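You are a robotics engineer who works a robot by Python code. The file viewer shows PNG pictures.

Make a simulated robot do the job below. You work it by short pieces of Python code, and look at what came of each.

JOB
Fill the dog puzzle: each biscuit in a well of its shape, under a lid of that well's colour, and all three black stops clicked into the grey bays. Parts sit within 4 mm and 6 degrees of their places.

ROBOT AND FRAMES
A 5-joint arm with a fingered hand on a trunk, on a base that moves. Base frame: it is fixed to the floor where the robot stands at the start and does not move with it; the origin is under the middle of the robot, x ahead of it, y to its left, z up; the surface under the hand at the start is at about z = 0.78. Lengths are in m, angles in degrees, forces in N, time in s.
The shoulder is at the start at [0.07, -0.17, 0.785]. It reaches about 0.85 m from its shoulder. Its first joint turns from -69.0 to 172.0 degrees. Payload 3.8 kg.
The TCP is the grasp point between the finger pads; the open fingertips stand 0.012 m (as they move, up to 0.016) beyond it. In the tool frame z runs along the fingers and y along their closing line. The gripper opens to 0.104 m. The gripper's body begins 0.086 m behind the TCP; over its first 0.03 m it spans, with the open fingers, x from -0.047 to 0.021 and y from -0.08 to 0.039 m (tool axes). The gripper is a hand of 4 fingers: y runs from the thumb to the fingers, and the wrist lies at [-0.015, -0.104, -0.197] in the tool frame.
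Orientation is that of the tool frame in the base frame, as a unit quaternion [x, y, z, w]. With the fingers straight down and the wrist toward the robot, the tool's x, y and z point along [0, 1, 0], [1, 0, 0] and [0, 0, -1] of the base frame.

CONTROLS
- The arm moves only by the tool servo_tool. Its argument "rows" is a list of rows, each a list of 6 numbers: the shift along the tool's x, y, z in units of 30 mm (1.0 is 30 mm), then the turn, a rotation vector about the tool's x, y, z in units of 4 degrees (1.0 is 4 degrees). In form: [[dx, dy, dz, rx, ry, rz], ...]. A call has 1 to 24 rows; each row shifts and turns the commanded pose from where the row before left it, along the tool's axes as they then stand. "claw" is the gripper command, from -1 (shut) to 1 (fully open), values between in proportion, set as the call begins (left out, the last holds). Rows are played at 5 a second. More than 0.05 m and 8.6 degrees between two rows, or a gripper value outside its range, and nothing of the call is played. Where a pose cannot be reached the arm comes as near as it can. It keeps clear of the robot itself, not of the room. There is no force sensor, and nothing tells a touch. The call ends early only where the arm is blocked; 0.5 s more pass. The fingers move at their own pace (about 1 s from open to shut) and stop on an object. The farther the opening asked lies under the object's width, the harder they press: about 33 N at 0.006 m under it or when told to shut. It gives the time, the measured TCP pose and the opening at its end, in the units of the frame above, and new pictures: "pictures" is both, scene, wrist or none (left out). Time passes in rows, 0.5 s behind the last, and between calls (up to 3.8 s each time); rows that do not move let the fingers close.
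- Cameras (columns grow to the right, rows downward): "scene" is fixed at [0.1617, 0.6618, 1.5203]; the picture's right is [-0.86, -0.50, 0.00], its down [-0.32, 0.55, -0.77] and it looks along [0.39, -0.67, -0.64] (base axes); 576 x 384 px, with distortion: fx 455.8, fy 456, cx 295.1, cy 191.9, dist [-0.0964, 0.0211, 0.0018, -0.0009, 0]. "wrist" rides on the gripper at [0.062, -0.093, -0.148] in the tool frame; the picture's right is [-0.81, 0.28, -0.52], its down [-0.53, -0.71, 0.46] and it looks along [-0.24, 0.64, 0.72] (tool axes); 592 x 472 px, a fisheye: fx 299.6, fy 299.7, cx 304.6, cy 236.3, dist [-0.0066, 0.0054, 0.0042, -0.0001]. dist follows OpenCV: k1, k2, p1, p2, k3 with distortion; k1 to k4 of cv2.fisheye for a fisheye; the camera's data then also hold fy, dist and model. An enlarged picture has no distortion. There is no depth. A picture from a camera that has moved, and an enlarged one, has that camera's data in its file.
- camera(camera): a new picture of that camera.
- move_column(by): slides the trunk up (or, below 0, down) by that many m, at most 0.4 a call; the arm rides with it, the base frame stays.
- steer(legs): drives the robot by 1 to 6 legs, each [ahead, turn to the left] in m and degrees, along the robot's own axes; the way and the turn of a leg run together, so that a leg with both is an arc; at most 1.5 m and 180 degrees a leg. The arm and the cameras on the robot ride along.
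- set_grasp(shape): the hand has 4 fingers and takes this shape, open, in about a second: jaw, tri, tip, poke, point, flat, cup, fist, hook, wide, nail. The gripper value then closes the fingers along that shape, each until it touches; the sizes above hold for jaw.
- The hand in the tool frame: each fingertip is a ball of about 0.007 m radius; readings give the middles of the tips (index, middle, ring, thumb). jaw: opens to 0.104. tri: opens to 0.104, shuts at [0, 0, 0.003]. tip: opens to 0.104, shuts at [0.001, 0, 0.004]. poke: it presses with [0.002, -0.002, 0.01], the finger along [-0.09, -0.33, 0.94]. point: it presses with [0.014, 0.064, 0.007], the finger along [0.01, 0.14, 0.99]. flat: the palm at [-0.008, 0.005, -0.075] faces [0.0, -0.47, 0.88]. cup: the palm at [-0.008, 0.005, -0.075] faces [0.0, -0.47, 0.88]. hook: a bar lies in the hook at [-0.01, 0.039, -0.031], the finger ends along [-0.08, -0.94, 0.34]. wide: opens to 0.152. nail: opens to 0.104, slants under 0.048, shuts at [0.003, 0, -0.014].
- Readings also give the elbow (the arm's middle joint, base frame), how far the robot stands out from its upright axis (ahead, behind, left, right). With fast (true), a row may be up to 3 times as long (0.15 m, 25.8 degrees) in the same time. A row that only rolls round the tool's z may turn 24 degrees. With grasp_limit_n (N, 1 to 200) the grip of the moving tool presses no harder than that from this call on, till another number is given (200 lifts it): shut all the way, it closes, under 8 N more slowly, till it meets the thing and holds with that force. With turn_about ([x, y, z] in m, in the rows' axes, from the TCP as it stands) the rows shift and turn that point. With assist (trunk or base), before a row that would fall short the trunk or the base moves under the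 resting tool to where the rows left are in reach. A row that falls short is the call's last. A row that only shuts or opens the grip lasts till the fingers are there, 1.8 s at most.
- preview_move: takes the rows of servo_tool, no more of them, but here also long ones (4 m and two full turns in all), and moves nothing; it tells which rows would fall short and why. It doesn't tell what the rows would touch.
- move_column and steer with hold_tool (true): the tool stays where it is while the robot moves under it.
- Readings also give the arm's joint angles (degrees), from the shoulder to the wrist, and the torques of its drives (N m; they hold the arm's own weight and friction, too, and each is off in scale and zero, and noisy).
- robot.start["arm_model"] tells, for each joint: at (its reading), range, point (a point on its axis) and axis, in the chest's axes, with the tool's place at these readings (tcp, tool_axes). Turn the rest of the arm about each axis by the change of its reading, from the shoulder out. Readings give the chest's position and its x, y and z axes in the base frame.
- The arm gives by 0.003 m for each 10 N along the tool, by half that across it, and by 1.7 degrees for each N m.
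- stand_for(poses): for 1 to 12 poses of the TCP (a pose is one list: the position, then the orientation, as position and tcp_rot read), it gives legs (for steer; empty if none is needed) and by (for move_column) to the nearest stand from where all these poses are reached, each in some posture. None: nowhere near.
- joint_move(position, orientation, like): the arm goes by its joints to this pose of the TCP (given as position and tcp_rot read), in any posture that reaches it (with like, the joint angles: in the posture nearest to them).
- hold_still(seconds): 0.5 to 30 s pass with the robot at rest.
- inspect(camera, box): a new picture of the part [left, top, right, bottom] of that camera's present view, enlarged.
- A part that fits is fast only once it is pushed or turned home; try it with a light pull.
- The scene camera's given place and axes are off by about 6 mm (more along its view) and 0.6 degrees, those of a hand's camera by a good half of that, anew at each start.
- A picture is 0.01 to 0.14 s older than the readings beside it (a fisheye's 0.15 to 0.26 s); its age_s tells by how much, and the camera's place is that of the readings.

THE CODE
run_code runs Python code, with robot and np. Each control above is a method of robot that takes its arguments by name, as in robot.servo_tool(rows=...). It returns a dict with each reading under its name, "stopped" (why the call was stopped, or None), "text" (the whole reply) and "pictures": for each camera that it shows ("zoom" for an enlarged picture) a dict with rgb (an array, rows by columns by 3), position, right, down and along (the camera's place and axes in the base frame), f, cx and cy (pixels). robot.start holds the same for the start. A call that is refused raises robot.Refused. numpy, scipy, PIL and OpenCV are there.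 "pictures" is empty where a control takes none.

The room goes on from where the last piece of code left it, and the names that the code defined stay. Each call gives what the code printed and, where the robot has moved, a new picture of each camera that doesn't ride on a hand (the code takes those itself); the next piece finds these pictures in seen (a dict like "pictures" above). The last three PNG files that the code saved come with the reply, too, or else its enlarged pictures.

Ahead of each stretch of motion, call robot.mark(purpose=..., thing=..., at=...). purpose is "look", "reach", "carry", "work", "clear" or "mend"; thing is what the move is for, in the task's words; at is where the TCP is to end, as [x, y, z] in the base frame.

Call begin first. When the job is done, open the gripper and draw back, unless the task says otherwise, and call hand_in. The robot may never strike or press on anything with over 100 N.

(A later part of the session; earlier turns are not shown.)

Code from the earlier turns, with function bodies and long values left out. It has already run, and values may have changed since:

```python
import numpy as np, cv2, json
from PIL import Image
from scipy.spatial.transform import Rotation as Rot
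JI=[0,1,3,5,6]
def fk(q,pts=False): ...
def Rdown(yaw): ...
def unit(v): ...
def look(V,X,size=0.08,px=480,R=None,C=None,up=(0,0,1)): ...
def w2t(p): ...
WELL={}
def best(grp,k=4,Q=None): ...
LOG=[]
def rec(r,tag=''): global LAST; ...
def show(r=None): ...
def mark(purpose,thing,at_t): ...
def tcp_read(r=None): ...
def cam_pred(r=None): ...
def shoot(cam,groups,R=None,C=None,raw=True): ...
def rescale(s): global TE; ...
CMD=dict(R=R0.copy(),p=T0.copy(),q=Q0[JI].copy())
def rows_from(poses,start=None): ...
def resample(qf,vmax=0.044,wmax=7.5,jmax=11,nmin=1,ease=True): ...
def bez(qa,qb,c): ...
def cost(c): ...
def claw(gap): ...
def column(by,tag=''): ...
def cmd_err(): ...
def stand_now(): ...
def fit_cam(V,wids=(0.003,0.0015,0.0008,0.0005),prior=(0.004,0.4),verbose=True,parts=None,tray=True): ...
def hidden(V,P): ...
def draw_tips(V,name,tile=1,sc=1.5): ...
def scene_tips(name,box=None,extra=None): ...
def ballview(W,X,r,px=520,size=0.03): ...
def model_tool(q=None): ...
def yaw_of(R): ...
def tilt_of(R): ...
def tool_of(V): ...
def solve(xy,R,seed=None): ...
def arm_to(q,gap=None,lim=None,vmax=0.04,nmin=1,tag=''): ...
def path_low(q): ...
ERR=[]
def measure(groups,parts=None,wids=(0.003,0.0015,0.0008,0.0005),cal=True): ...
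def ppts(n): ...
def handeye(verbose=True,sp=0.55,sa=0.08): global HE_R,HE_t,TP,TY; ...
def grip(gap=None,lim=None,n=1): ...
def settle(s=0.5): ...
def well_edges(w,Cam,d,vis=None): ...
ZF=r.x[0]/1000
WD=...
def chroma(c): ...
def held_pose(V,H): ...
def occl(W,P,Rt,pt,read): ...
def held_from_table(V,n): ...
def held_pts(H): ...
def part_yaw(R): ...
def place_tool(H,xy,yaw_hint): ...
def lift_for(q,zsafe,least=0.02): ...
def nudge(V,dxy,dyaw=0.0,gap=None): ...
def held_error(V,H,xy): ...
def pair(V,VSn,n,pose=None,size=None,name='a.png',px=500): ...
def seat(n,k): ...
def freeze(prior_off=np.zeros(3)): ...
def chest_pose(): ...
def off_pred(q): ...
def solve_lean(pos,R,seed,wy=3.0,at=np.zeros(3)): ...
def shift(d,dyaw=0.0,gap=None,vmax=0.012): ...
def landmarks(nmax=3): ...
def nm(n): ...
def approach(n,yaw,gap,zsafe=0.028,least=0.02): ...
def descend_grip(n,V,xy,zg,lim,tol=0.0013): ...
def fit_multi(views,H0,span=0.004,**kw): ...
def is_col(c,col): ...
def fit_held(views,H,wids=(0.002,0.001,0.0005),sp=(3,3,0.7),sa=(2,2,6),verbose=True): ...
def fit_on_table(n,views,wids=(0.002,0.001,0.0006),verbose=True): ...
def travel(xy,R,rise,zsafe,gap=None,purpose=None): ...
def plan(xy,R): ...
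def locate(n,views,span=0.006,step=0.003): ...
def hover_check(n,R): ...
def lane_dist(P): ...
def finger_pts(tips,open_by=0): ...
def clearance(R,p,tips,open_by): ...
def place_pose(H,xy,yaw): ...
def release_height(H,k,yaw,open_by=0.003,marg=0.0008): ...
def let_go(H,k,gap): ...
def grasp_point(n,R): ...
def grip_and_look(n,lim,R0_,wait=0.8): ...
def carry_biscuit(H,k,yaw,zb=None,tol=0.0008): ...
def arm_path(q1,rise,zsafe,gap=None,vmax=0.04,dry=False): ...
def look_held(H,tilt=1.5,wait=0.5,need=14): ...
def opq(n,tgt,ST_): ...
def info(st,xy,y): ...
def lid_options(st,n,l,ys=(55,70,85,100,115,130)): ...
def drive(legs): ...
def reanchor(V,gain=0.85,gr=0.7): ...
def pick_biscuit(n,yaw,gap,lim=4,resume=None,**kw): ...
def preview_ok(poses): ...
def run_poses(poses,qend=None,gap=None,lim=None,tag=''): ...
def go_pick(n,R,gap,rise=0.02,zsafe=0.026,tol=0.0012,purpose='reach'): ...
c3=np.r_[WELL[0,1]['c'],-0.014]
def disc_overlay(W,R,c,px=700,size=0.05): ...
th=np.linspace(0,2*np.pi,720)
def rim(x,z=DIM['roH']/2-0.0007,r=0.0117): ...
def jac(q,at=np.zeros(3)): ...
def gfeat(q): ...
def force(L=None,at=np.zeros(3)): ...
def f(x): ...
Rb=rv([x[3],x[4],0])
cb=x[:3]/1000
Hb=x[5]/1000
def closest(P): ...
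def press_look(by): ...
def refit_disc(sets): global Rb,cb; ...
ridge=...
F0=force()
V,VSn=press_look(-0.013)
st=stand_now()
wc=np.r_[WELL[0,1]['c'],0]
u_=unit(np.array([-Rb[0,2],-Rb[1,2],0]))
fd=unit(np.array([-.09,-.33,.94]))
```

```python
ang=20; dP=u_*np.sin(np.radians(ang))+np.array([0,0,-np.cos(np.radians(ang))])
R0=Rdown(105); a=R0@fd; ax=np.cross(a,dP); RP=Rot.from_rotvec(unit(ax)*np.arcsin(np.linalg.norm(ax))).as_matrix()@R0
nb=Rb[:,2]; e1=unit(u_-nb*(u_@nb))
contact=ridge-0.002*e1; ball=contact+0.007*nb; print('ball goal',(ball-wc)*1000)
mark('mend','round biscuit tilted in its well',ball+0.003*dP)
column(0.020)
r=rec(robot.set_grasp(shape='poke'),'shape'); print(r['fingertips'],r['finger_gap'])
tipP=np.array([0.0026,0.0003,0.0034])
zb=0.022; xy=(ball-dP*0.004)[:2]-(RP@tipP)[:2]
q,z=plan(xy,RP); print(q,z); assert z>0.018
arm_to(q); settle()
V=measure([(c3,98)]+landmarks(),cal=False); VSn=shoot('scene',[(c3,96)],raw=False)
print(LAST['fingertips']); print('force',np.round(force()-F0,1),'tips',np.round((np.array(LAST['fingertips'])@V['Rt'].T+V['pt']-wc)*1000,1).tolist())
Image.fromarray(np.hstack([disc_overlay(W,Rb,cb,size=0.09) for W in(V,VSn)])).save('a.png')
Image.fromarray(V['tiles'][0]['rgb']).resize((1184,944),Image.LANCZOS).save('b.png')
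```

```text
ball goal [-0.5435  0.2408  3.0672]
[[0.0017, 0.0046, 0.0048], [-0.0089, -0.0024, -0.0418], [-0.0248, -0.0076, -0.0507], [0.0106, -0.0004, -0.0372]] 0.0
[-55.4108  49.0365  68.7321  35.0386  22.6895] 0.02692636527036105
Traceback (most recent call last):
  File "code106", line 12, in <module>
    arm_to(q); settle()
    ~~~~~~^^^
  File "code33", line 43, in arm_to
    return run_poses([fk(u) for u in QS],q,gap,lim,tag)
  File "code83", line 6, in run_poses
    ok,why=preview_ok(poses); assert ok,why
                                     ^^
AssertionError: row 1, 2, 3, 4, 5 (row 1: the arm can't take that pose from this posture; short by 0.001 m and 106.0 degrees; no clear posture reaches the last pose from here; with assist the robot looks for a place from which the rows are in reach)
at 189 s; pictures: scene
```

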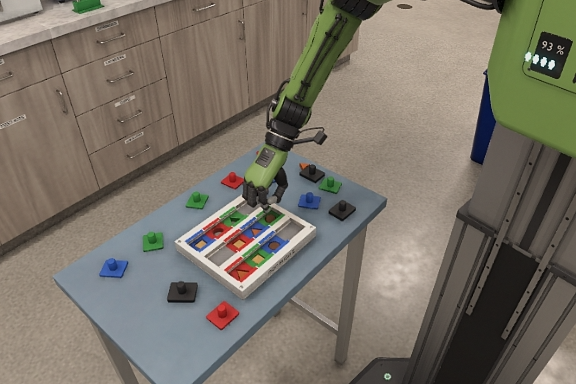

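```python
show(); cmd_err()
qa=CMD['q'].copy(); QS=resample(lambda s:qa+(q-qa)*s,0.04,7.0,10,1); rows=rows_from([fk(u) for u in QS]); print(np.round(rows,3))
print(robot.preview_move(rows=rows)['text'])
print(robot.preview_move(rows=[[0,0,0,0,0,0]])['text'])
print(robot.preview_move(rows=[list(np.array(rows[0])*.3)])['text'])
print(robot.preview_move(rows=rows[:1])['text'])
```

```text
t 189.3 stop None pos [0.6054, 0.0292, 0.8316] rv [ 0.27 -0.09 81.74] gap 0.0 q [-56.8, 51.7, 0.0, 73.2, 0.0, 23.0, 45.3] chest [0.1028, 0.0703, 1.4254]
vs commanded (chest frame): mm [ 2.1 -0.7  1.1] deg [ 0.32 -0.07 -0.01] dq [-0.   0.1  0.1  0.2  0.3]
[[  0.034   0.006  -0.006   0.078  -0.444 -26.927]
 [ -0.039   0.058  -0.024   0.733  -0.378  -1.332]
 [ -0.054   0.046  -0.04    0.795  -0.397  -1.29 ]
 [ -0.046   0.023  -0.038   0.593  -0.284  -0.878]
 [ -0.022   0.007  -0.018   0.264  -0.122  -0.37 ]]
would fall short: row 1, 2, 3, 4, 5 (row 1: the arm can't take that pose from this posture; short by 0.001 m and 106.0 degrees; no clear posture reaches the last pose from here; with assist the robot looks for a place from which the rows are in reach)
fingertips at the last pose, as now bent (base frame): [[0.596, 0.029, 0.831], [0.592, 0.035, 0.878], [0.586, 0.05, 0.888], [0.597, 0.016, 0.871]]
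every row is in reach
fingertips at the last pose, as now bent (base frame): [[0.604, 0.033, 0.828], [0.613, 0.023, 0.874], [0.629, 0.017, 0.882], [0.594, 0.029, 0.869]]
would fall short: row 1 (row 1: the arm can't take that pose from this posture; short by 0.001 m and 31.0 degrees; no clear posture reaches the last pose from here; with assist the robot looks for a place from which the rows are in reach)
fingertips at the last pose, as now bent (base frame): [[0.601, 0.032, 0.828], [0.614, 0.028, 0.875], [0.63, 0.032, 0.883], [0.594, 0.023, 0.869]]
would fall short: row 1 (row 1: the arm can't take that pose from this posture; short by 0.001 m and 106.0 degrees; no clear posture reaches the last pose from here; with assist the robot looks for a place from which the rows are in reach)
fingertips at the last pose, as now bent (base frame): [[0.6, 0.026, 0.828], [0.606, 0.037, 0.875], [0.606, 0.053, 0.883], [0.605, 0.017, 0.869]]
at 189 s; pictures: scene
```

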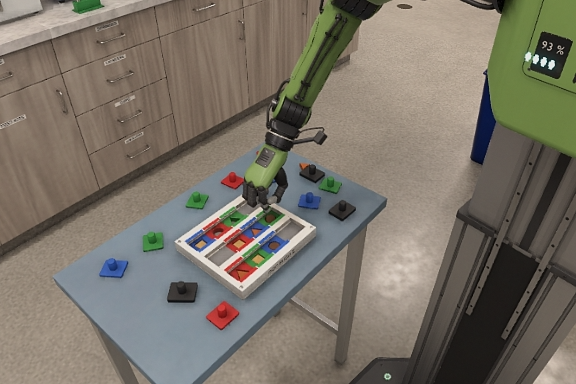

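```python
import types,dis
def gl_used(fn):
    out=set()
    def walk(c):
        for i in dis.get_instructions(c):
            if i.opname in('LOAD_GLOBAL','STORE_GLOBAL'): out.add(i.argval)
        for k in c.co_consts:
            if isinstance(k,types.CodeType): walk(k)
    walk(fn.__code__); return out
USED={}
for _n,_f in list(globals().items()):
    if isinstance(_f,types.FunctionType) and _f.__globals__ is globals():
        for _g in gl_used(_f):
            if _g in globals() and not callable(globals()[_g]) and not isinstance(globals()[_g],types.ModuleType): USED.setdefault(_g,[]).append(_n)
print({k:v[:3] for k,v in sorted(USED.items())})
print(robot.start['arm_model'])
```

```text
{'AX': ['fk'], 'Aang0': ['fwd', 'fwd2', 'reach_samples'], 'At': ['ik2', 'reach_samples', 'ikb'], 'BAY': ['report', 'opq', 'rescale'], 'CAL': ['rescale', 'handeye', 'measure'], 'CH': ['chest_pose', 'freeze', 'off_pred'], 'CMD': ['rows_from', 'cost', 'run_poses'], 'DIM': ['part_search', 'ppose', 'fit_parts'], 'ERR': ['measure', 'freeze', 'off_pred'], 'Ej': ['fwd', 'fwd2'], 'Eu': ['fwd', 'fwd2'], 'F0': ['press_look'], 'Fang0': ['fwd', 'fwd2'], 'GOAL': ['place_tool', 'held_error', 'place_pose'], 'GOFF': ['grasp_point'], 'GZ': ['approach', 'go_pick', 'pick_biscuit'], 'HE_R': ['cam_pred', 'handeye', 'draw_tips'], 'HE_t': ['cam_pred', 'handeye', 'draw_tips'], 'HI': ['ik', 'ik2', 'reach_samples'], 'HMASK': ['hidden'], 'HT0': ['handeye'], 'HTS': ['handeye'], 'Hb': ['closest', 'refit_disc'], 'JI': ['fk', 'cmd_err', 'force'], 'KD': ['ikb'], 'L2': ['fwd', 'fwd2'], 'LANES': ['tray_edges', 'lane_dist'], 'LAST': ['rec', 'show', 'tcp_read'], 'LO': ['ik', 'ik2', 'reach_samples'], 'LOG': ['rec', 'chest_pose', 'measure'], 'MG': ['mg_at'], 'NAME': ['nm'], 'Nt0': ['ik2', 'reach_samples', 'ikb'], 'ONTABLE':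 ['fit_cam', 'landmarks', 'descend_grip'], 'P0': ['fk'], 'PARTS': ['fit_parts', 'overlay', 'report'], 'PER': ['place_tool', 'held_error', 'place_pose'], 'PROTO': ['is_col'], 'Q0': ['fk', 'ik2', 'reach_samples'], 'QO': ['best'], 'R0': ['fk'], 'RW0': ['handeye'], 'Rb': ['closest', 'press_look', 'refit_disc'], 'S0': ['fwd', 'fwd2'], 'SD': ['ikb'], 'SEEDS': ['ik2'], 'SRAW': ['shoot', 'scene_tips'], 'STN': ['best'], 'T0': ['fk'], 'TE': ['fit_cam', 'rescale', 'landmarks'], 'TM': ['rescale', 'lane_dist'], 'TP': ['to_tray', 't2w', 'w2t'], 'TY': ['to_tray', 't2w', 'w2t'], 'VS': ['shoot', 'rescale', 'scene_tips'], 'VW': ['rescale', 'hidden'], 'WD': ['seat', 'let_go'], 'WELL': ['report', 'opq', 'rescale'], 'WRAW': ['shoot', 'hidden'], 'Wt': ['ik2', 'reach_samples', 'ikb'], 'Z': ['zoom'], 'ZF': ['lane_dist', 'release_height'], 'ZHI': ['ik2', 'reach_samples'], 'ZLO': ['ik2', 'reach_samples'], 'ZT': ['approach', 'fit_on_table', 'go_pick'], '_W': ['ik2'], '_a': ['ik2'], 'c3': ['disc_overlay', 'press_look'], 'cb': ['closest', 'press_look', 'refit_disc'], 'cg': ['force'], 'gw': ['mg_at'], 'gx': ['mg_at'], 'gy': ['mg_at'], 'qB': ['cost'], 'robot': ['zoom', 'mark', 'shoot'], 'sdg': ['force'], 'th': ['rim']}
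{'at': [126.97, -10.6, 0.0, 20.5, 0.0, -110.47, 10.6], 'range': [[-66.0, 170.0], [-23.0, 147.0], [0.0, 0.0], [2.0, 144.0], [0.0, 0.0], [-115.0, 115.0], [-172.0, 172.0]], 'point': [[0.07, -0.1004, 0.0001], [0.07, -0.1695, 0.0001], [0.15, -0.1508, 0.0603], [0.3188, -0.107, 0.2245], [0.3912, -0.0895, 0.284], [0.4924, -0.0562, 0.4447], [0.5255, -0.0562, 0.4008]], 'axis': [[0.0, -1.0, 0.0001], [0.6015, -0.0001, -0.7989], [0.0, 0.0, 0.0], [0.147, -0.9829, 0.1108], [0.0, 0.0, 0.0], [0.147, -0.9829, 0.1108], [0.6018, 0.0, -0.7986]], 'slides': [False, False, False, False, False, False, False], 'tcp': [0.5968, -0.0412, 0.2475], 'tool_axes': [[-0.0001, 1.0, 0.0], [1.0, 0.0001, 0.0], [0.0, 0.0, -1.0]]}
at 189 s; pictures: none, as the robot has not moved
```

```python
R0=np.array(robot.start['arm_model']['tool_axes']).T
p_,R_=fk(CMD['q']); print((p_-CMD['p'])*1000, np.degrees(Rot.from_matrix(R_@CMD['R'].T).as_rotvec()))
print(np.abs(R0.T@R0-np.eye(3)).max())
import copy
CONST={k:copy.deepcopy(globals()[k]) for k in ['AX','At','JI','KD','SD','LO','HI','Nt0','P0','Q0','R0','T0','Wt','ZF','ZT','TP','TY','cg','sdg','gw','gx','gy','th','_W','_a','c3']}
def guard():
    for k,v in CONST.items():
        try: same=np.array_equal(np.asarray(globals()[k]),np.asarray(v))
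        except Exception: same=True
        if not same: print('RESTORED',k); globals()[k]=copy.deepcopy(v)
_run_poses=run_poses
def run_poses(*a,**k):
    guard(); return _run_poses(*a,**k)
def aim(yaw,ang):
    d=u_*np.sin(np.radians(ang))+np.array([0,0,-np.cos(np.radians(ang))]); Ra=Rdown(yaw); ax=np.cross(Ra@fd,d)
    return Rot.from_rotvec(unit(ax)*np.arcsin(np.linalg.norm(ax))).as_matrix()@Ra,d
for ang in (20,27):
  for y in (90,100,105,110,115,120):
    Rr,_=aim(y,ang)
    try:
        q,z=solve(wc[:2],Rr,seed=CMD['q']); print(ang,y,'lean %.1f'%np.degrees(np.arccos(-Rr[2,2])),np.round(q),'z %.3f'%z)
    except Exception as e: print(ang,y,e)
```

```text
[0. 0. 0.] [-0. -0. -0.]
9.99999993922529e-09
20 90 lean 16.9 [-40.  36.  50.  40.  19.] z -0.039
20 100 lean 13.9 [-51.  45.  64.  36.  22.] z 0.008
20 105 lean 12.3 [-55.  49.  69.  35.  23.] z 0.026
20 110 lean 10.8 [-59.  53.  72.  35.  23.] z 0.042
20 115 lean 9.2 [-62.  57.  74.  36.  24.] z 0.056
20 120 ('limits', array([-65.0782,  61.1611,  75.6975,  37.1448,  23.8329]))
27 90 lean 20.4 [-36.  33.  46.  37.  10.] z -0.064
27 100 lean 17.2 [-50.  42.  66.  28.  14.] z -0.011
27 105 lean 15.6 [-55.  47.  71.  27.  16.] z 0.010
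27 110 lean 14.1 [-59.  51.  75.  26.  17.] z 0.028
27 115 lean 12.5 [-62.  56.  78.  26.  19.] z 0.042
27 120 ('limits', array([-65.3077,  60.3804,  80.4314,  26.4191,  19.5672]))
at 189 s; pictures: none, as the robot has not moved
```

```python
RP,dP=aim(105,20)
tipP=np.array(LAST['fingertips'][0])
xy=(ball-dP*0.002)[:2]-(RP@tipP)[:2]
q,z=plan(xy,RP); print(q,z); assert z>0.018
arm_to(q); settle()
def poke_look(size=0.06):
    V=measure([(c3,98)]+landmarks(),cal=False); ERR.pop(); VSn=shoot('scene',[(c3,96)],raw=False)
    print(LAST['fingertips'][0],'force',np.round(force()-F0,1),'tips',np.round((np.array(LAST['fingertips'])@V['Rt'].T+V['pt']-wc)*1000,1).tolist())
    Image.fromarray(np.hstack([disc_overlay(W,Rb,cb,size=size) for W in(V,VSn)])).save('a.png'); return V,VSn
V,VSn=poke_look(0.09)
Image.fromarray(V['tiles'][0]['rgb']).resize((1184,944),Image.LANCZOS).save('b.png')
```

```text
[-55.479   48.8272  67.9018  35.9136  22.474 ] 0.026515239600800114
RESTORED KD
cam fit wrist n 531 tray 349 ['B3', 'C3', 'G1', 'G2', 'K3', 'R3'] res 0.092 shift [-1.04 -1.33 -0.4   0.15 -0.19  0.17] sd [0.17 0.14 0.22 0.05 0.04 0.03]
tool [  2.4 -80.9  25.6] yaw 109.95 tilt [ 9.95 -7.7 ] | vs model [ 0.9  1.  -0.5] [ 0.2  -0.13  0.07] | vs reading [-1.  -0.9  0.1]
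[0.0032, 0.0004, 0.0029] force [1.5 1.5 0.7] tips [[-0.3, -2.5, 22.2], [5.8, -11.2, 73.0], [20.6, -10.4, 84.5], [-7.7, -13.7, 64.2]]
at 191 s; pictures: scene, a.png, b.png
```

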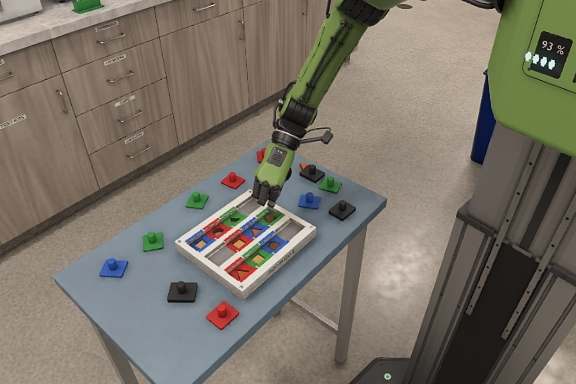

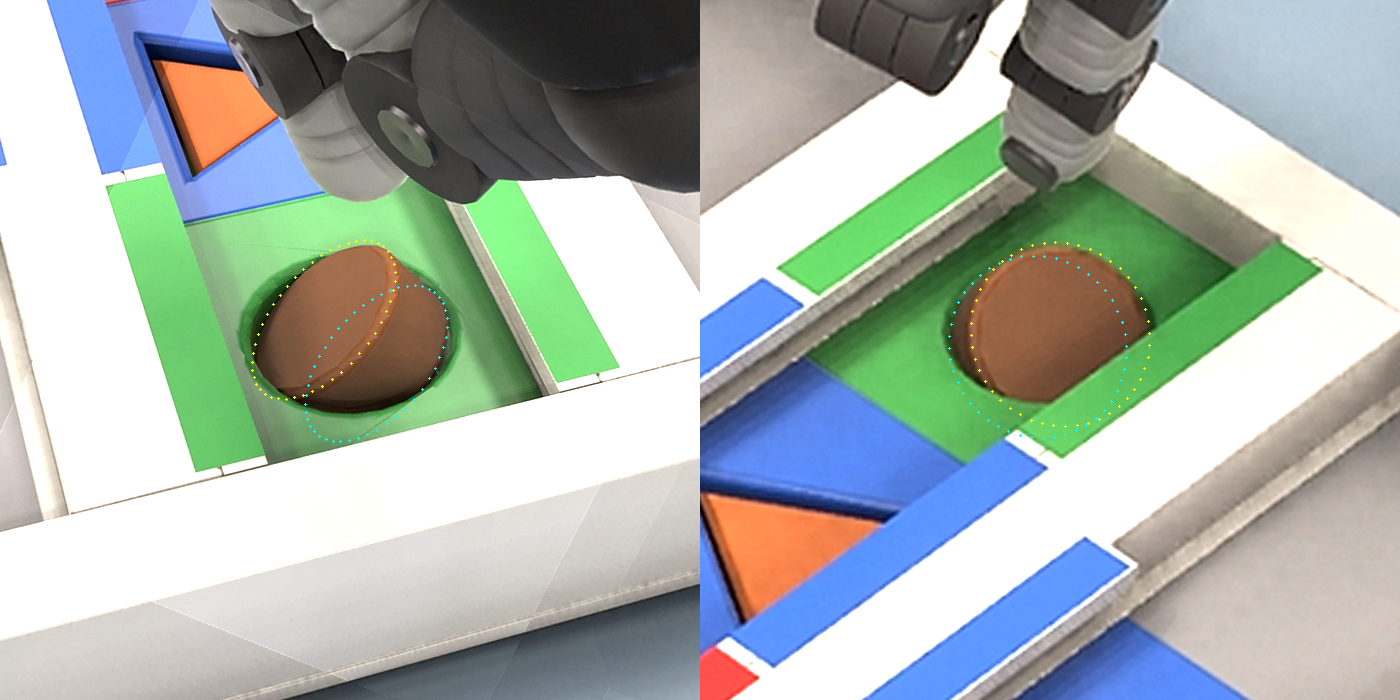

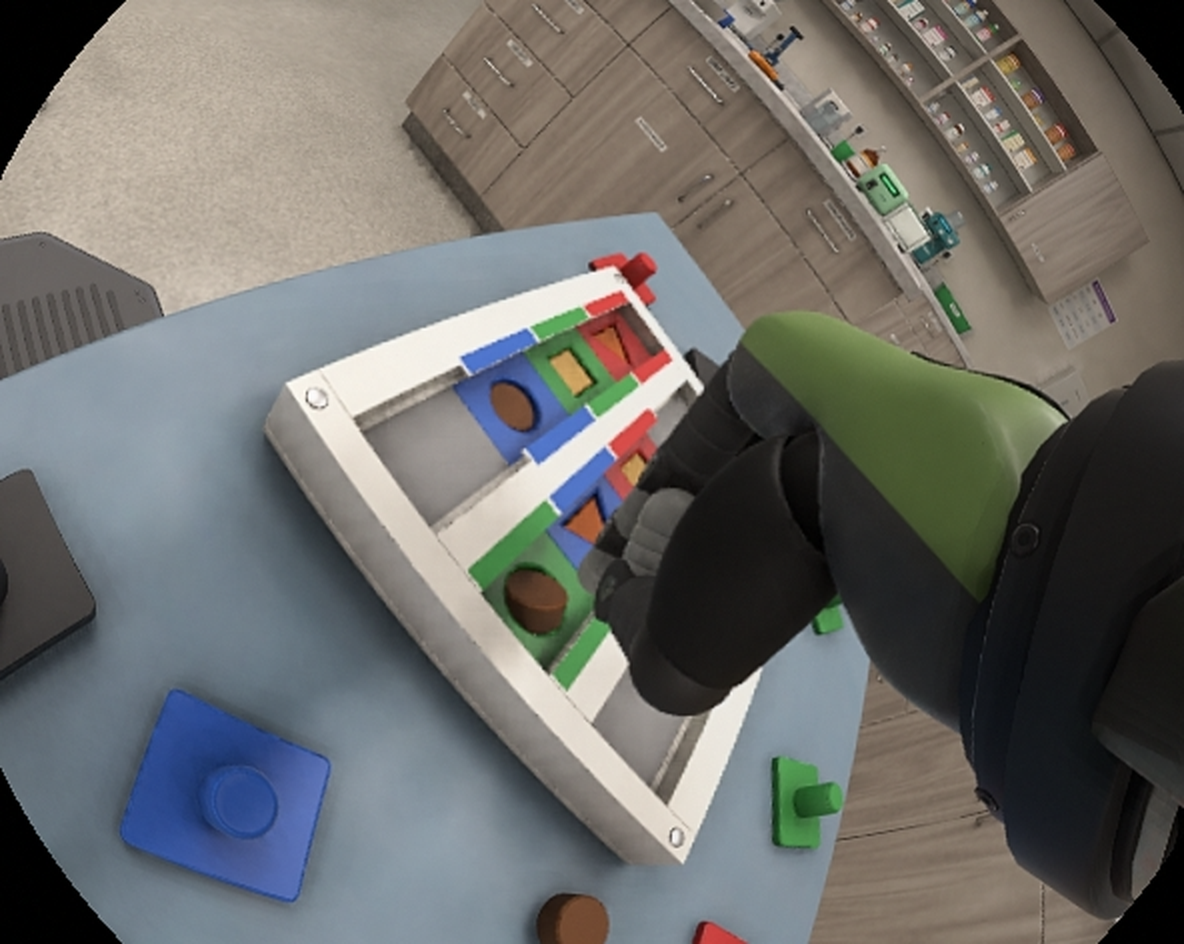

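```python
CONST.pop('KD',None); CONST.pop('SD',None)
column(-0.017)
shift(np.array([0,0.002,-0.002])+dP*0.008); settle()
V,VSn=poke_look()
```

```text
cam fit wrist n 489 tray 329 ['B3', 'C3', 'G1', 'G2', 'K3', 'R3'] res 0.107 shift [-0.22 -0.16  0.21  0.07  0.1   0.03] sd [0.15 0.12 0.18 0.04 0.04 0.03]
tool [  2.7 -78.8   1.8] yaw 109.93 tilt [ 11.28 -10.16] | vs model [-1.3  2.1  2.2] [ 0.74 -0.02 -0.01] | vs reading [-0.5 -0.   0.3]
[0.0028, -0.0001, 0.0031] force [-2.2 -1.4 23.3] tips [[0.7, -0.5, -1.9], [4.1, -10.2, 49.0], [18.4, -9.8, 61.2], [-9.1, -12.3, 39.7]]
at 193 s; pictures: scene, a.png
```

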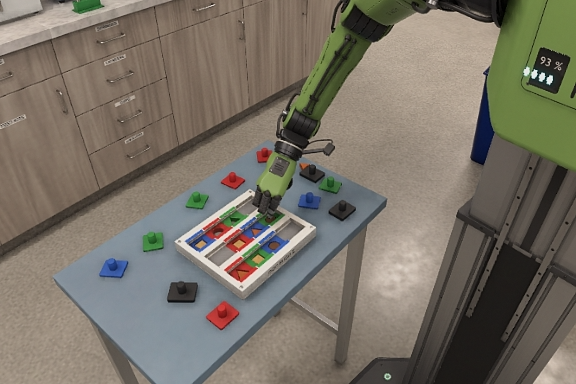

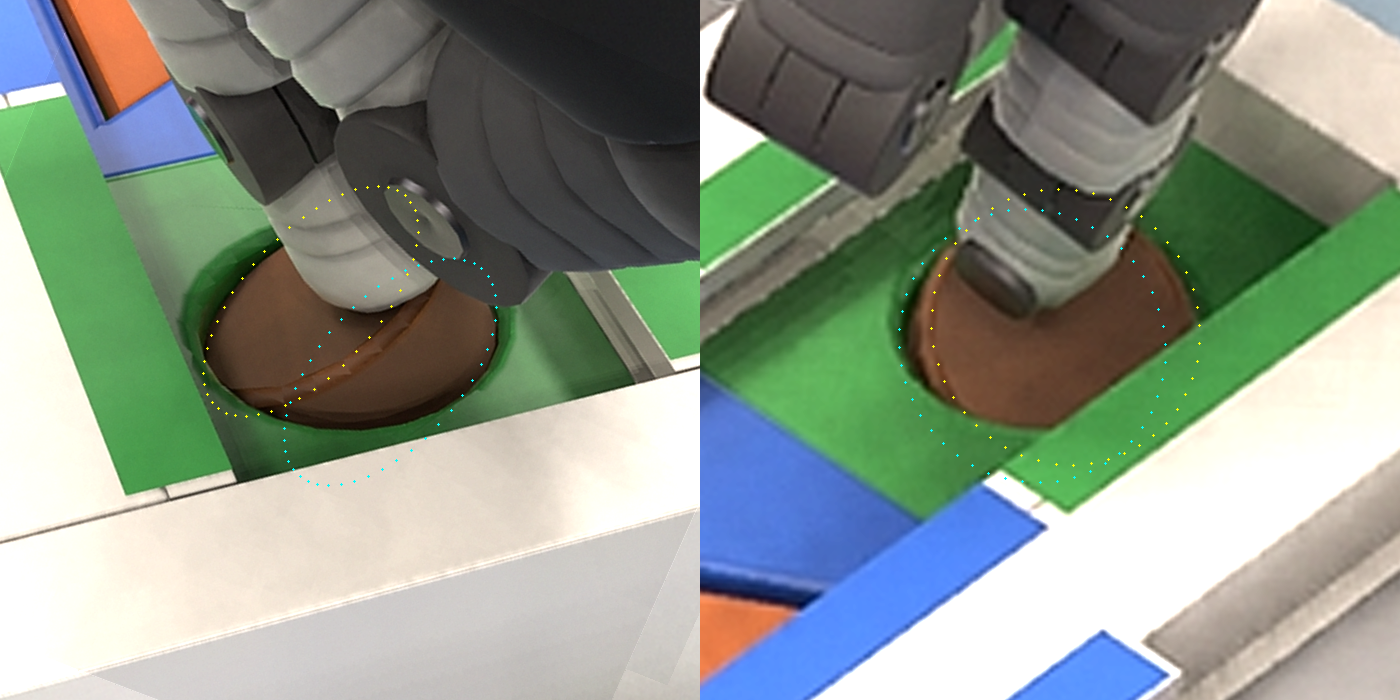

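```python
shift(u_*0.0035+np.array([0,0,-0.0035])); settle()
V,VSn=poke_look()
```

```text
cam fit wrist n 493 tray 328 ['B3', 'C3', 'G1', 'G2', 'R3'] res 0.101 shift [-0.21 -0.27  0.4   0.34 -0.01  0.  ] sd [0.15 0.11 0.22 0.04 0.04 0.03]
tool [  3.1 -79.    0.8] yaw 109.98 tilt [ 11.82 -10.8 ] | vs model [-4.2  3.1  4.7] [0.95 0.36 0.06] | vs reading [-0.2  0.4  1.2]
[0.0028, -0.0001, 0.0031] force [-6.8 -3.9 38.7] tips [[1.2, -0.8, -2.8], [4.0, -10.9, 48.0], [18.1, -10.6, 60.3], [-9.1, -13.0, 38.5]]
at 194 s; pictures: scene, a.png
```

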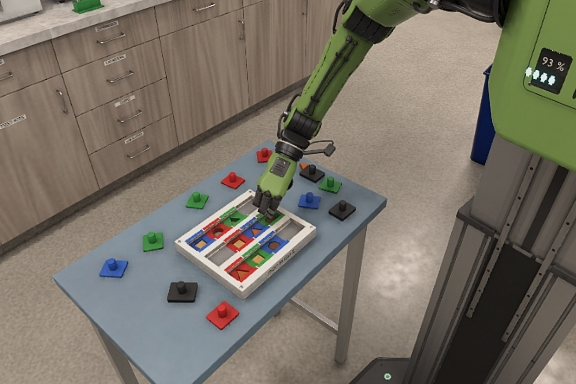

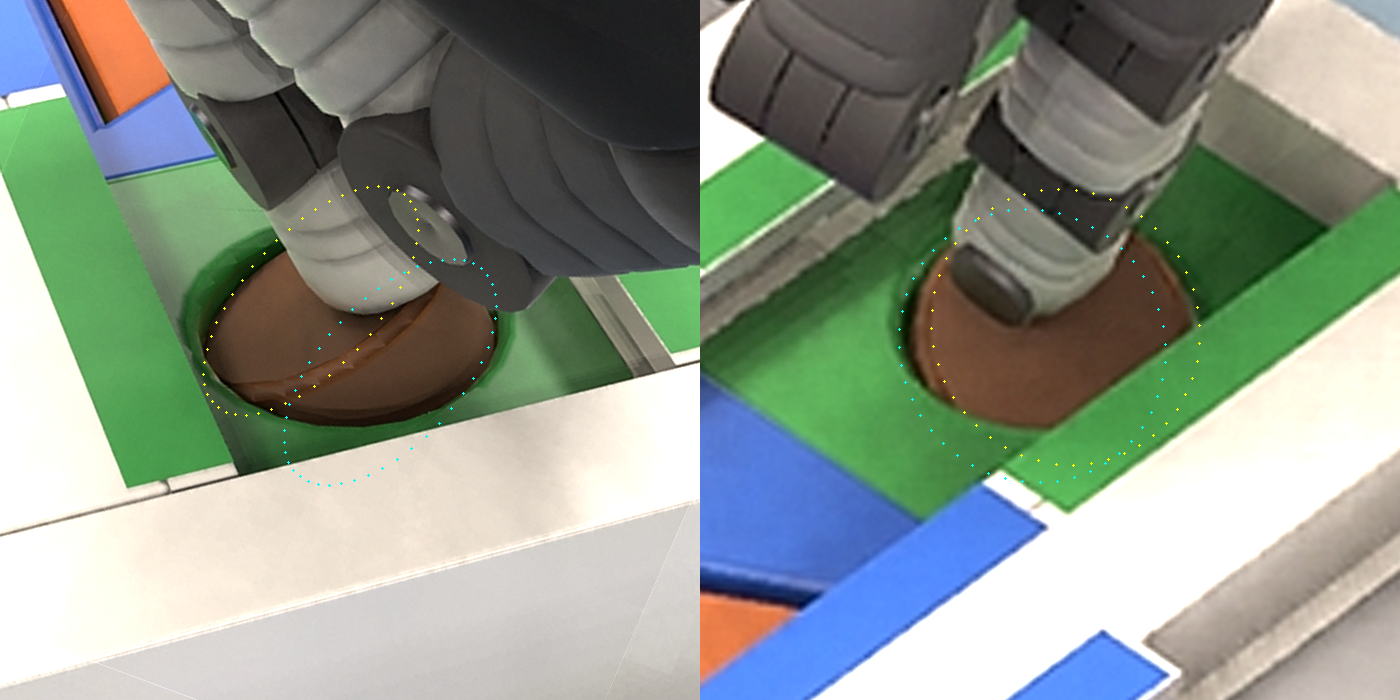

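```python
imW,prW=look(V,c3,0.04,900); imS,prS=look(VSn,c3,0.04,900)
g=lambda im:np.clip(im*1.7,0,255).astype(np.uint8)
Image.fromarray(g(imW)).save('a.png'); Image.fromarray(g(imS)).save('b.png')
```

```text
at 194 s; pictures: a.png, b.png
```

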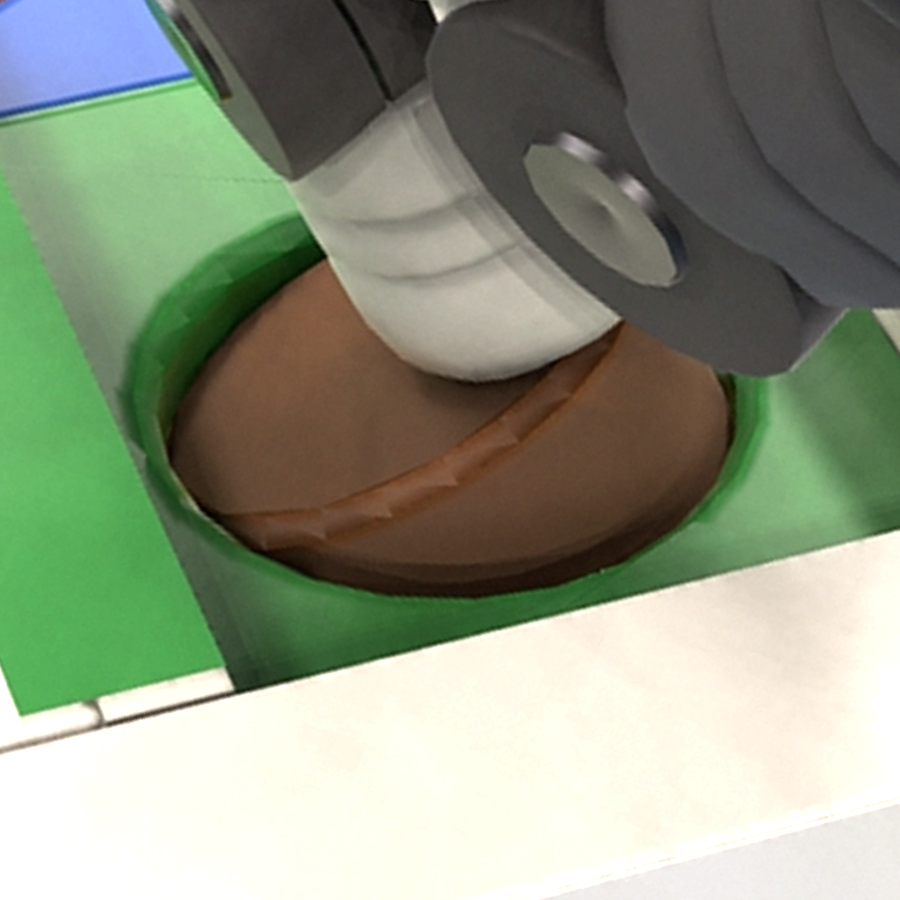

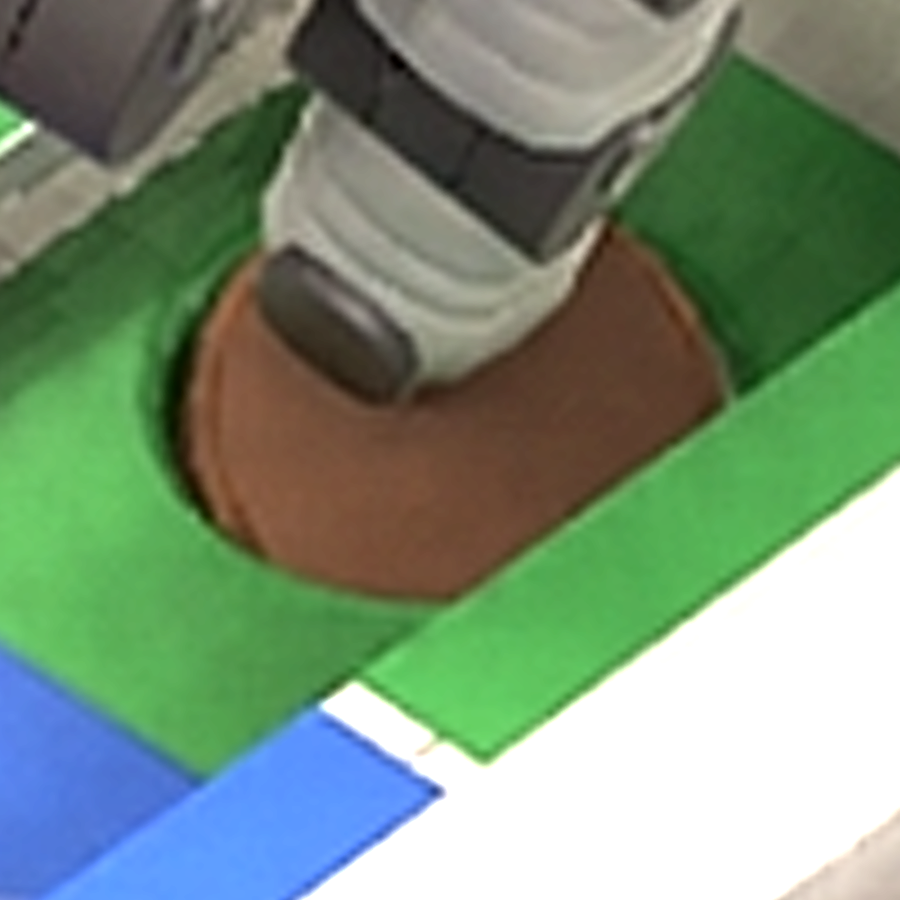

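```python
ridge=refit_disc([(prW,'in',[(225,513),(325,508),(390,485),(455,450),(510,407),(555,365)]),
 (prW,'top',[(265,550),(327,541),(388,518),(457,484),(518,442),(572,400),(608,360)]),
 (prS,'top',[(190,420),(205,325),(235,275),(620,225),(680,290),(722,375)]),
 (prS,'in',[(215,420),(220,365),(235,490),(690,335),(650,275)])])
print('ridge',(ridge-wc)*1000,Hb)
def draw(im,pr):
    im=g(im).copy(); x=np.r_[cb*1000,np.degrees(Rot.from_matrix(Rb).as_rotvec())[:2]]
    for a,col in(((Hb/2,.0111),(255,255,0)),((Hb/2-.0008,.0119),(255,255,255)),((-Hb/2+.0008,.0119),(0,255,255))):
        for u in pr(rim(x,*a))[::4]: cv2.circle(im,(int(u[0]),int(u[1])),1,col,-1)
    for z,r,col in((WD['zr'],.0128,(255,0,255)),(ZF,.0138,(255,0,0))):
        for u in pr(wc+np.c_[r*np.cos(th),r*np.sin(th),z+0*th])[::4]: cv2.circle(im,(int(u[0]),int(u[1])),1,col,-1)
    return im
Image.fromarray(np.hstack([draw(imW,prW),draw(imS,prS)])).save('a.png')
```

```text
res 2.720382282710803 normal [-0.3731  0.2272  0.8995] tilt 25.90349822217839 centre [ -0.6352   0.7464 -13.5232]
lowest -0.02356550635145501
ridge [ 6.358  -3.5611 -3.8819] 0.010769306771214604
at 194 s; pictures: a.png
```

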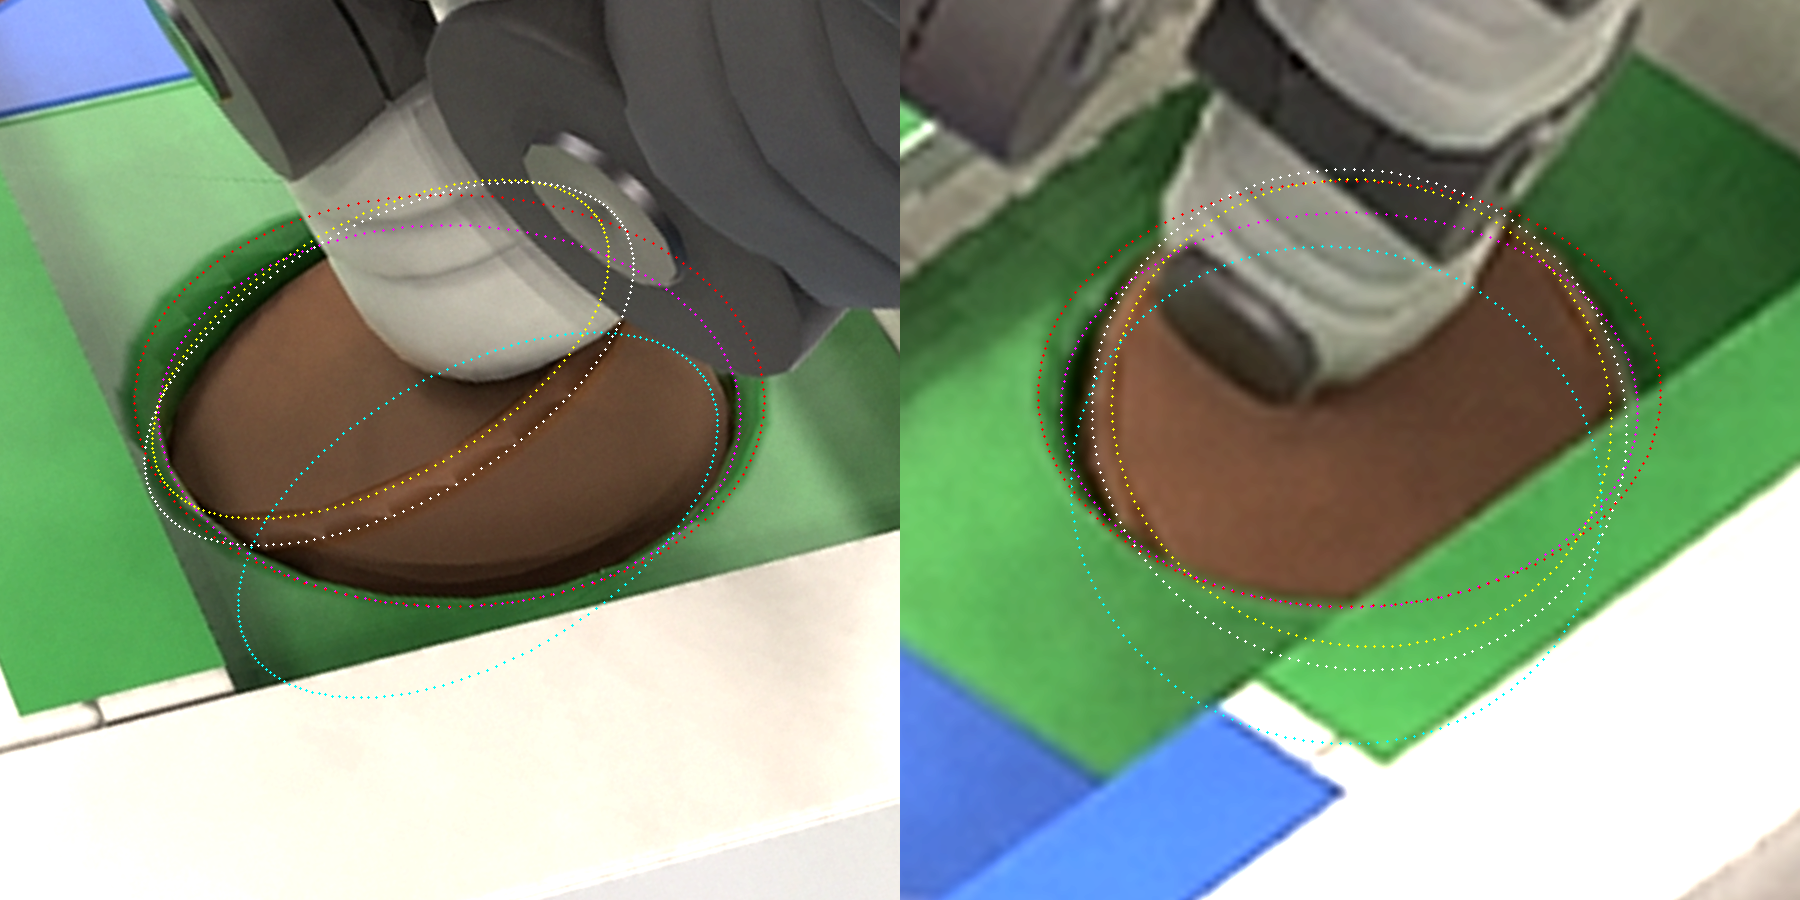

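```python
column(0.012); settle()
V,VSn=poke_look()
```

```text
cam fit wrist n 524 tray 349 ['B3', 'C3', 'G1', 'G2', 'R1', 'R3'] res 0.100 shift [ 1.27 -0.56 -0.75  0.07 -0.01 -0.02] sd [0.15 0.12 0.22 0.04 0.04 0.03]
tool [  8.8 -82.5   7.1] yaw 109.86 tilt [ 10.9 -11.1] | vs model [ 1.5 -0.3 -1. ] [ 0.04  0.09 -0.05] | vs reading [ 1.3 -0.4 -0.6]
[0.0018, 0.001, 0.0025] force [1.7 1.4 0.9] tips [[7.3, -3.0, 4.4], [9.4, -13.6, 54.5], [23.5, -13.1, 66.8], [-3.6, -15.8, 44.9]]
at 196 s; pictures: scene, a.png
```

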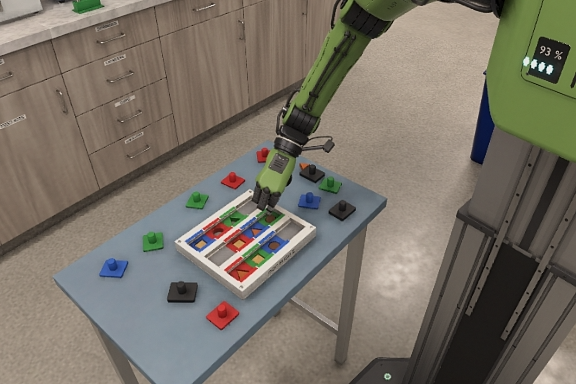

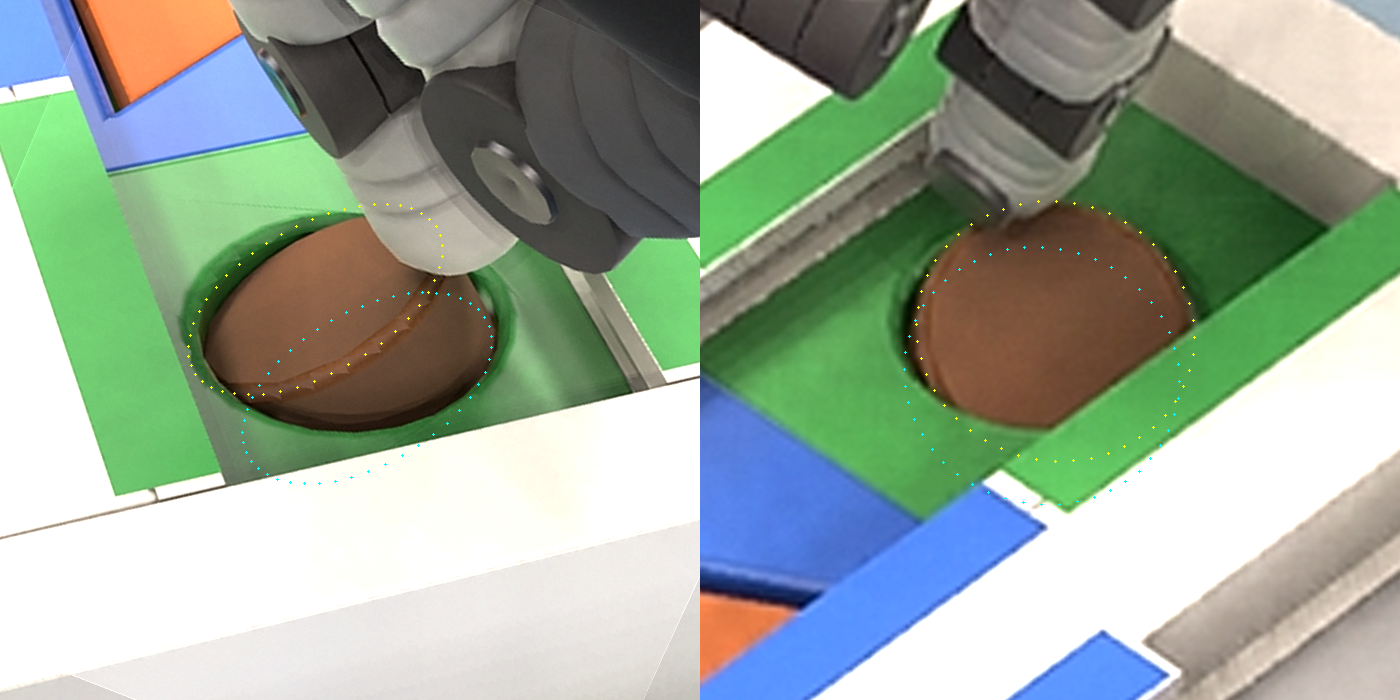

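```python
column(-0.011); settle()
V,VSn=poke_look()
```

```text
cam fit wrist n 491 tray 333 ['B3', 'C3', 'G1', 'G2', 'R3'] res 0.092 shift [-0.01 -0.23 -0.78  0.   -0.22  0.01] sd [0.14 0.1  0.18 0.04 0.04 0.03]
tool [  5.3 -78.7   1.6] yaw 110.26 tilt [ 11.81 -10.77] | vs model [-2.   3.4  4.5] [0.88 0.33 0.35] | vs reading [ 0.4 -0.2 -0.6]
[0.0024, -0.0004, 0.0037] force [-5.2 -3.8 39.9] tips [[3.9, -0.5, -2.6], [6.2, -10.5, 48.8], [20.3, -10.2, 61.1], [-6.9, -12.7, 39.3]]
at 197 s; pictures: scene, a.png
```

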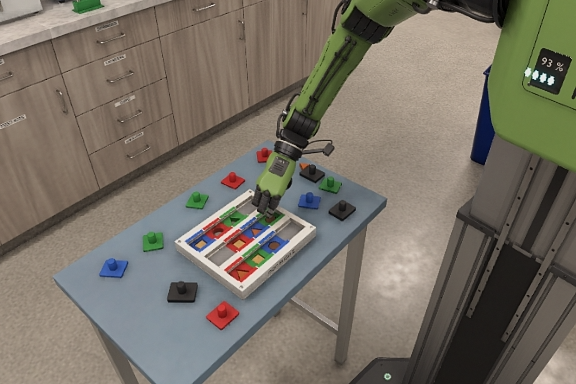

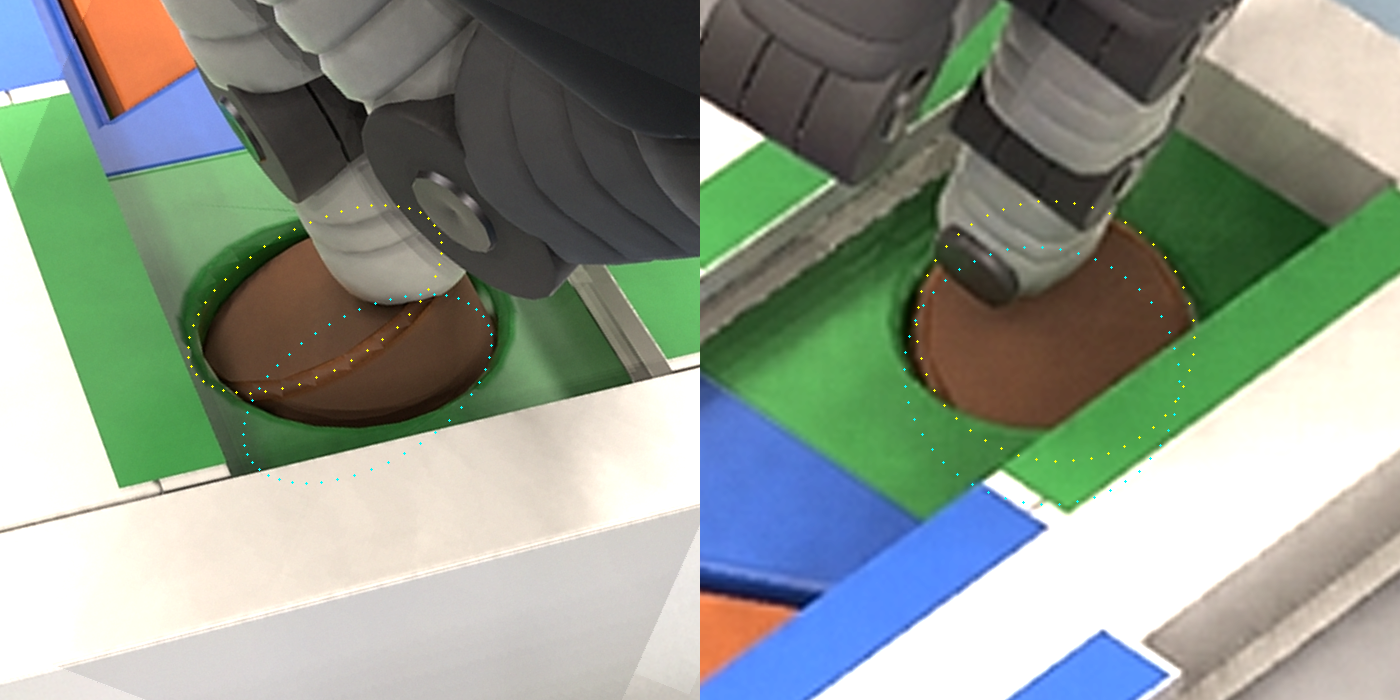

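```python
imW,prW=look(V,c3+[0,0,.006],0.045,900); imS,prS=look(VSn,c3+[0,0,.006],0.045,900)
B_=V['Rt']@np.array(LAST['fingertips'][0])+V['pt']
out=[]
for im,pr in((imW,prW),(imS,prS)):
    im=draw(im,pr); u=pr(B_[None])[0]; cv2.circle(im,(int(u[0]),int(u[1])),int(7/45*900),(0,0,255),1); cv2.circle(im,(int(u[0]),int(u[1])),2,(0,0,255),-1); out.append(im)
Image.fromarray(np.hstack(out)).save('a.png')
for L in LOG[-9:]: print(L['t'],L['tag'],L['joint torques'],L['joint angles'],L['chest position'])
print(np.round(jac(np.array(LAST['joint angles'])[JI],np.zeros(3)),3))
```

```text
192.2  [-6.44, 6.36, 0.64, 1.2, -0.25, 0.4, 0.28] [-55.3, 48.7, 0.0, 67.9, 0.0, 35.8, 22.4] [0.104, 0.0701, 1.4117]
192.8  [-6.83, 5.81, 0.78, -0.36, -0.25, -1.79, 0.12] [-52.9, 46.5, 0.0, 65.5, 0.0, 36.3, 19.1] [0.1008, 0.0717, 1.4106]
193.3 hold [-6.17, 4.83, 0.64, -0.89, -0.25, -2.22, 0.1] [-53.0, 46.6, 0.0, 65.7, 0.0, 36.2, 19.0] [0.1013, 0.0707, 1.4119]
193.8  [-5.81, 3.84, 0.76, -2.4, -0.24, -4.4, -0.11] [-52.1, 45.9, 0.0, 64.4, 0.0, 37.1, 18.3] [0.0975, 0.0709, 1.4125]
194.3 hold [-6.75, 4.95, 0.49, -2.47, -0.25, -4.6, -0.14] [-52.4, 46.1, 0.0, 64.9, 0.0, 36.6, 18.2] [0.0977, 0.0703, 1.4105]
195.2  [-6.6, 7.43, 0.73, 1.31, -0.27, 0.38, 0.38] [-52.6, 46.1, 0.0, 64.8, 0.0, 35.9, 18.1] [0.1022, 0.0693, 1.4214]
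195.7 hold [-6.4, 7.07, 0.82, 1.09, -0.26, 0.48, 0.33] [-52.6, 46.2, 0.0, 64.8, 0.0, 35.9, 18.2] [0.1035, 0.0699, 1.4216]
196.6  [-8.21, 3.53, 0.81, -2.11, -0.25, -4.26, -0.05] [-52.6, 46.5, 0.0, 65.0, 0.0, 36.7, 18.5] [0.0997, 0.0706, 1.4108]
197.1 hold [-7.16, 3.72, 0.72, -2.08, -0.25, -4.45, -0.11] [-52.4, 46.4, 0.0, 64.6, 0.0, 37.1, 18.4] [0.1001, 0.0707, 1.4108]
[[ 0.072  0.372 -0.294 -0.146 -0.038]
 [ 0.597  0.214  0.372  0.129 -0.002]
 [ 0.03   0.198  0.091  0.106  0.002]]
at 197 s; pictures: a.png
```

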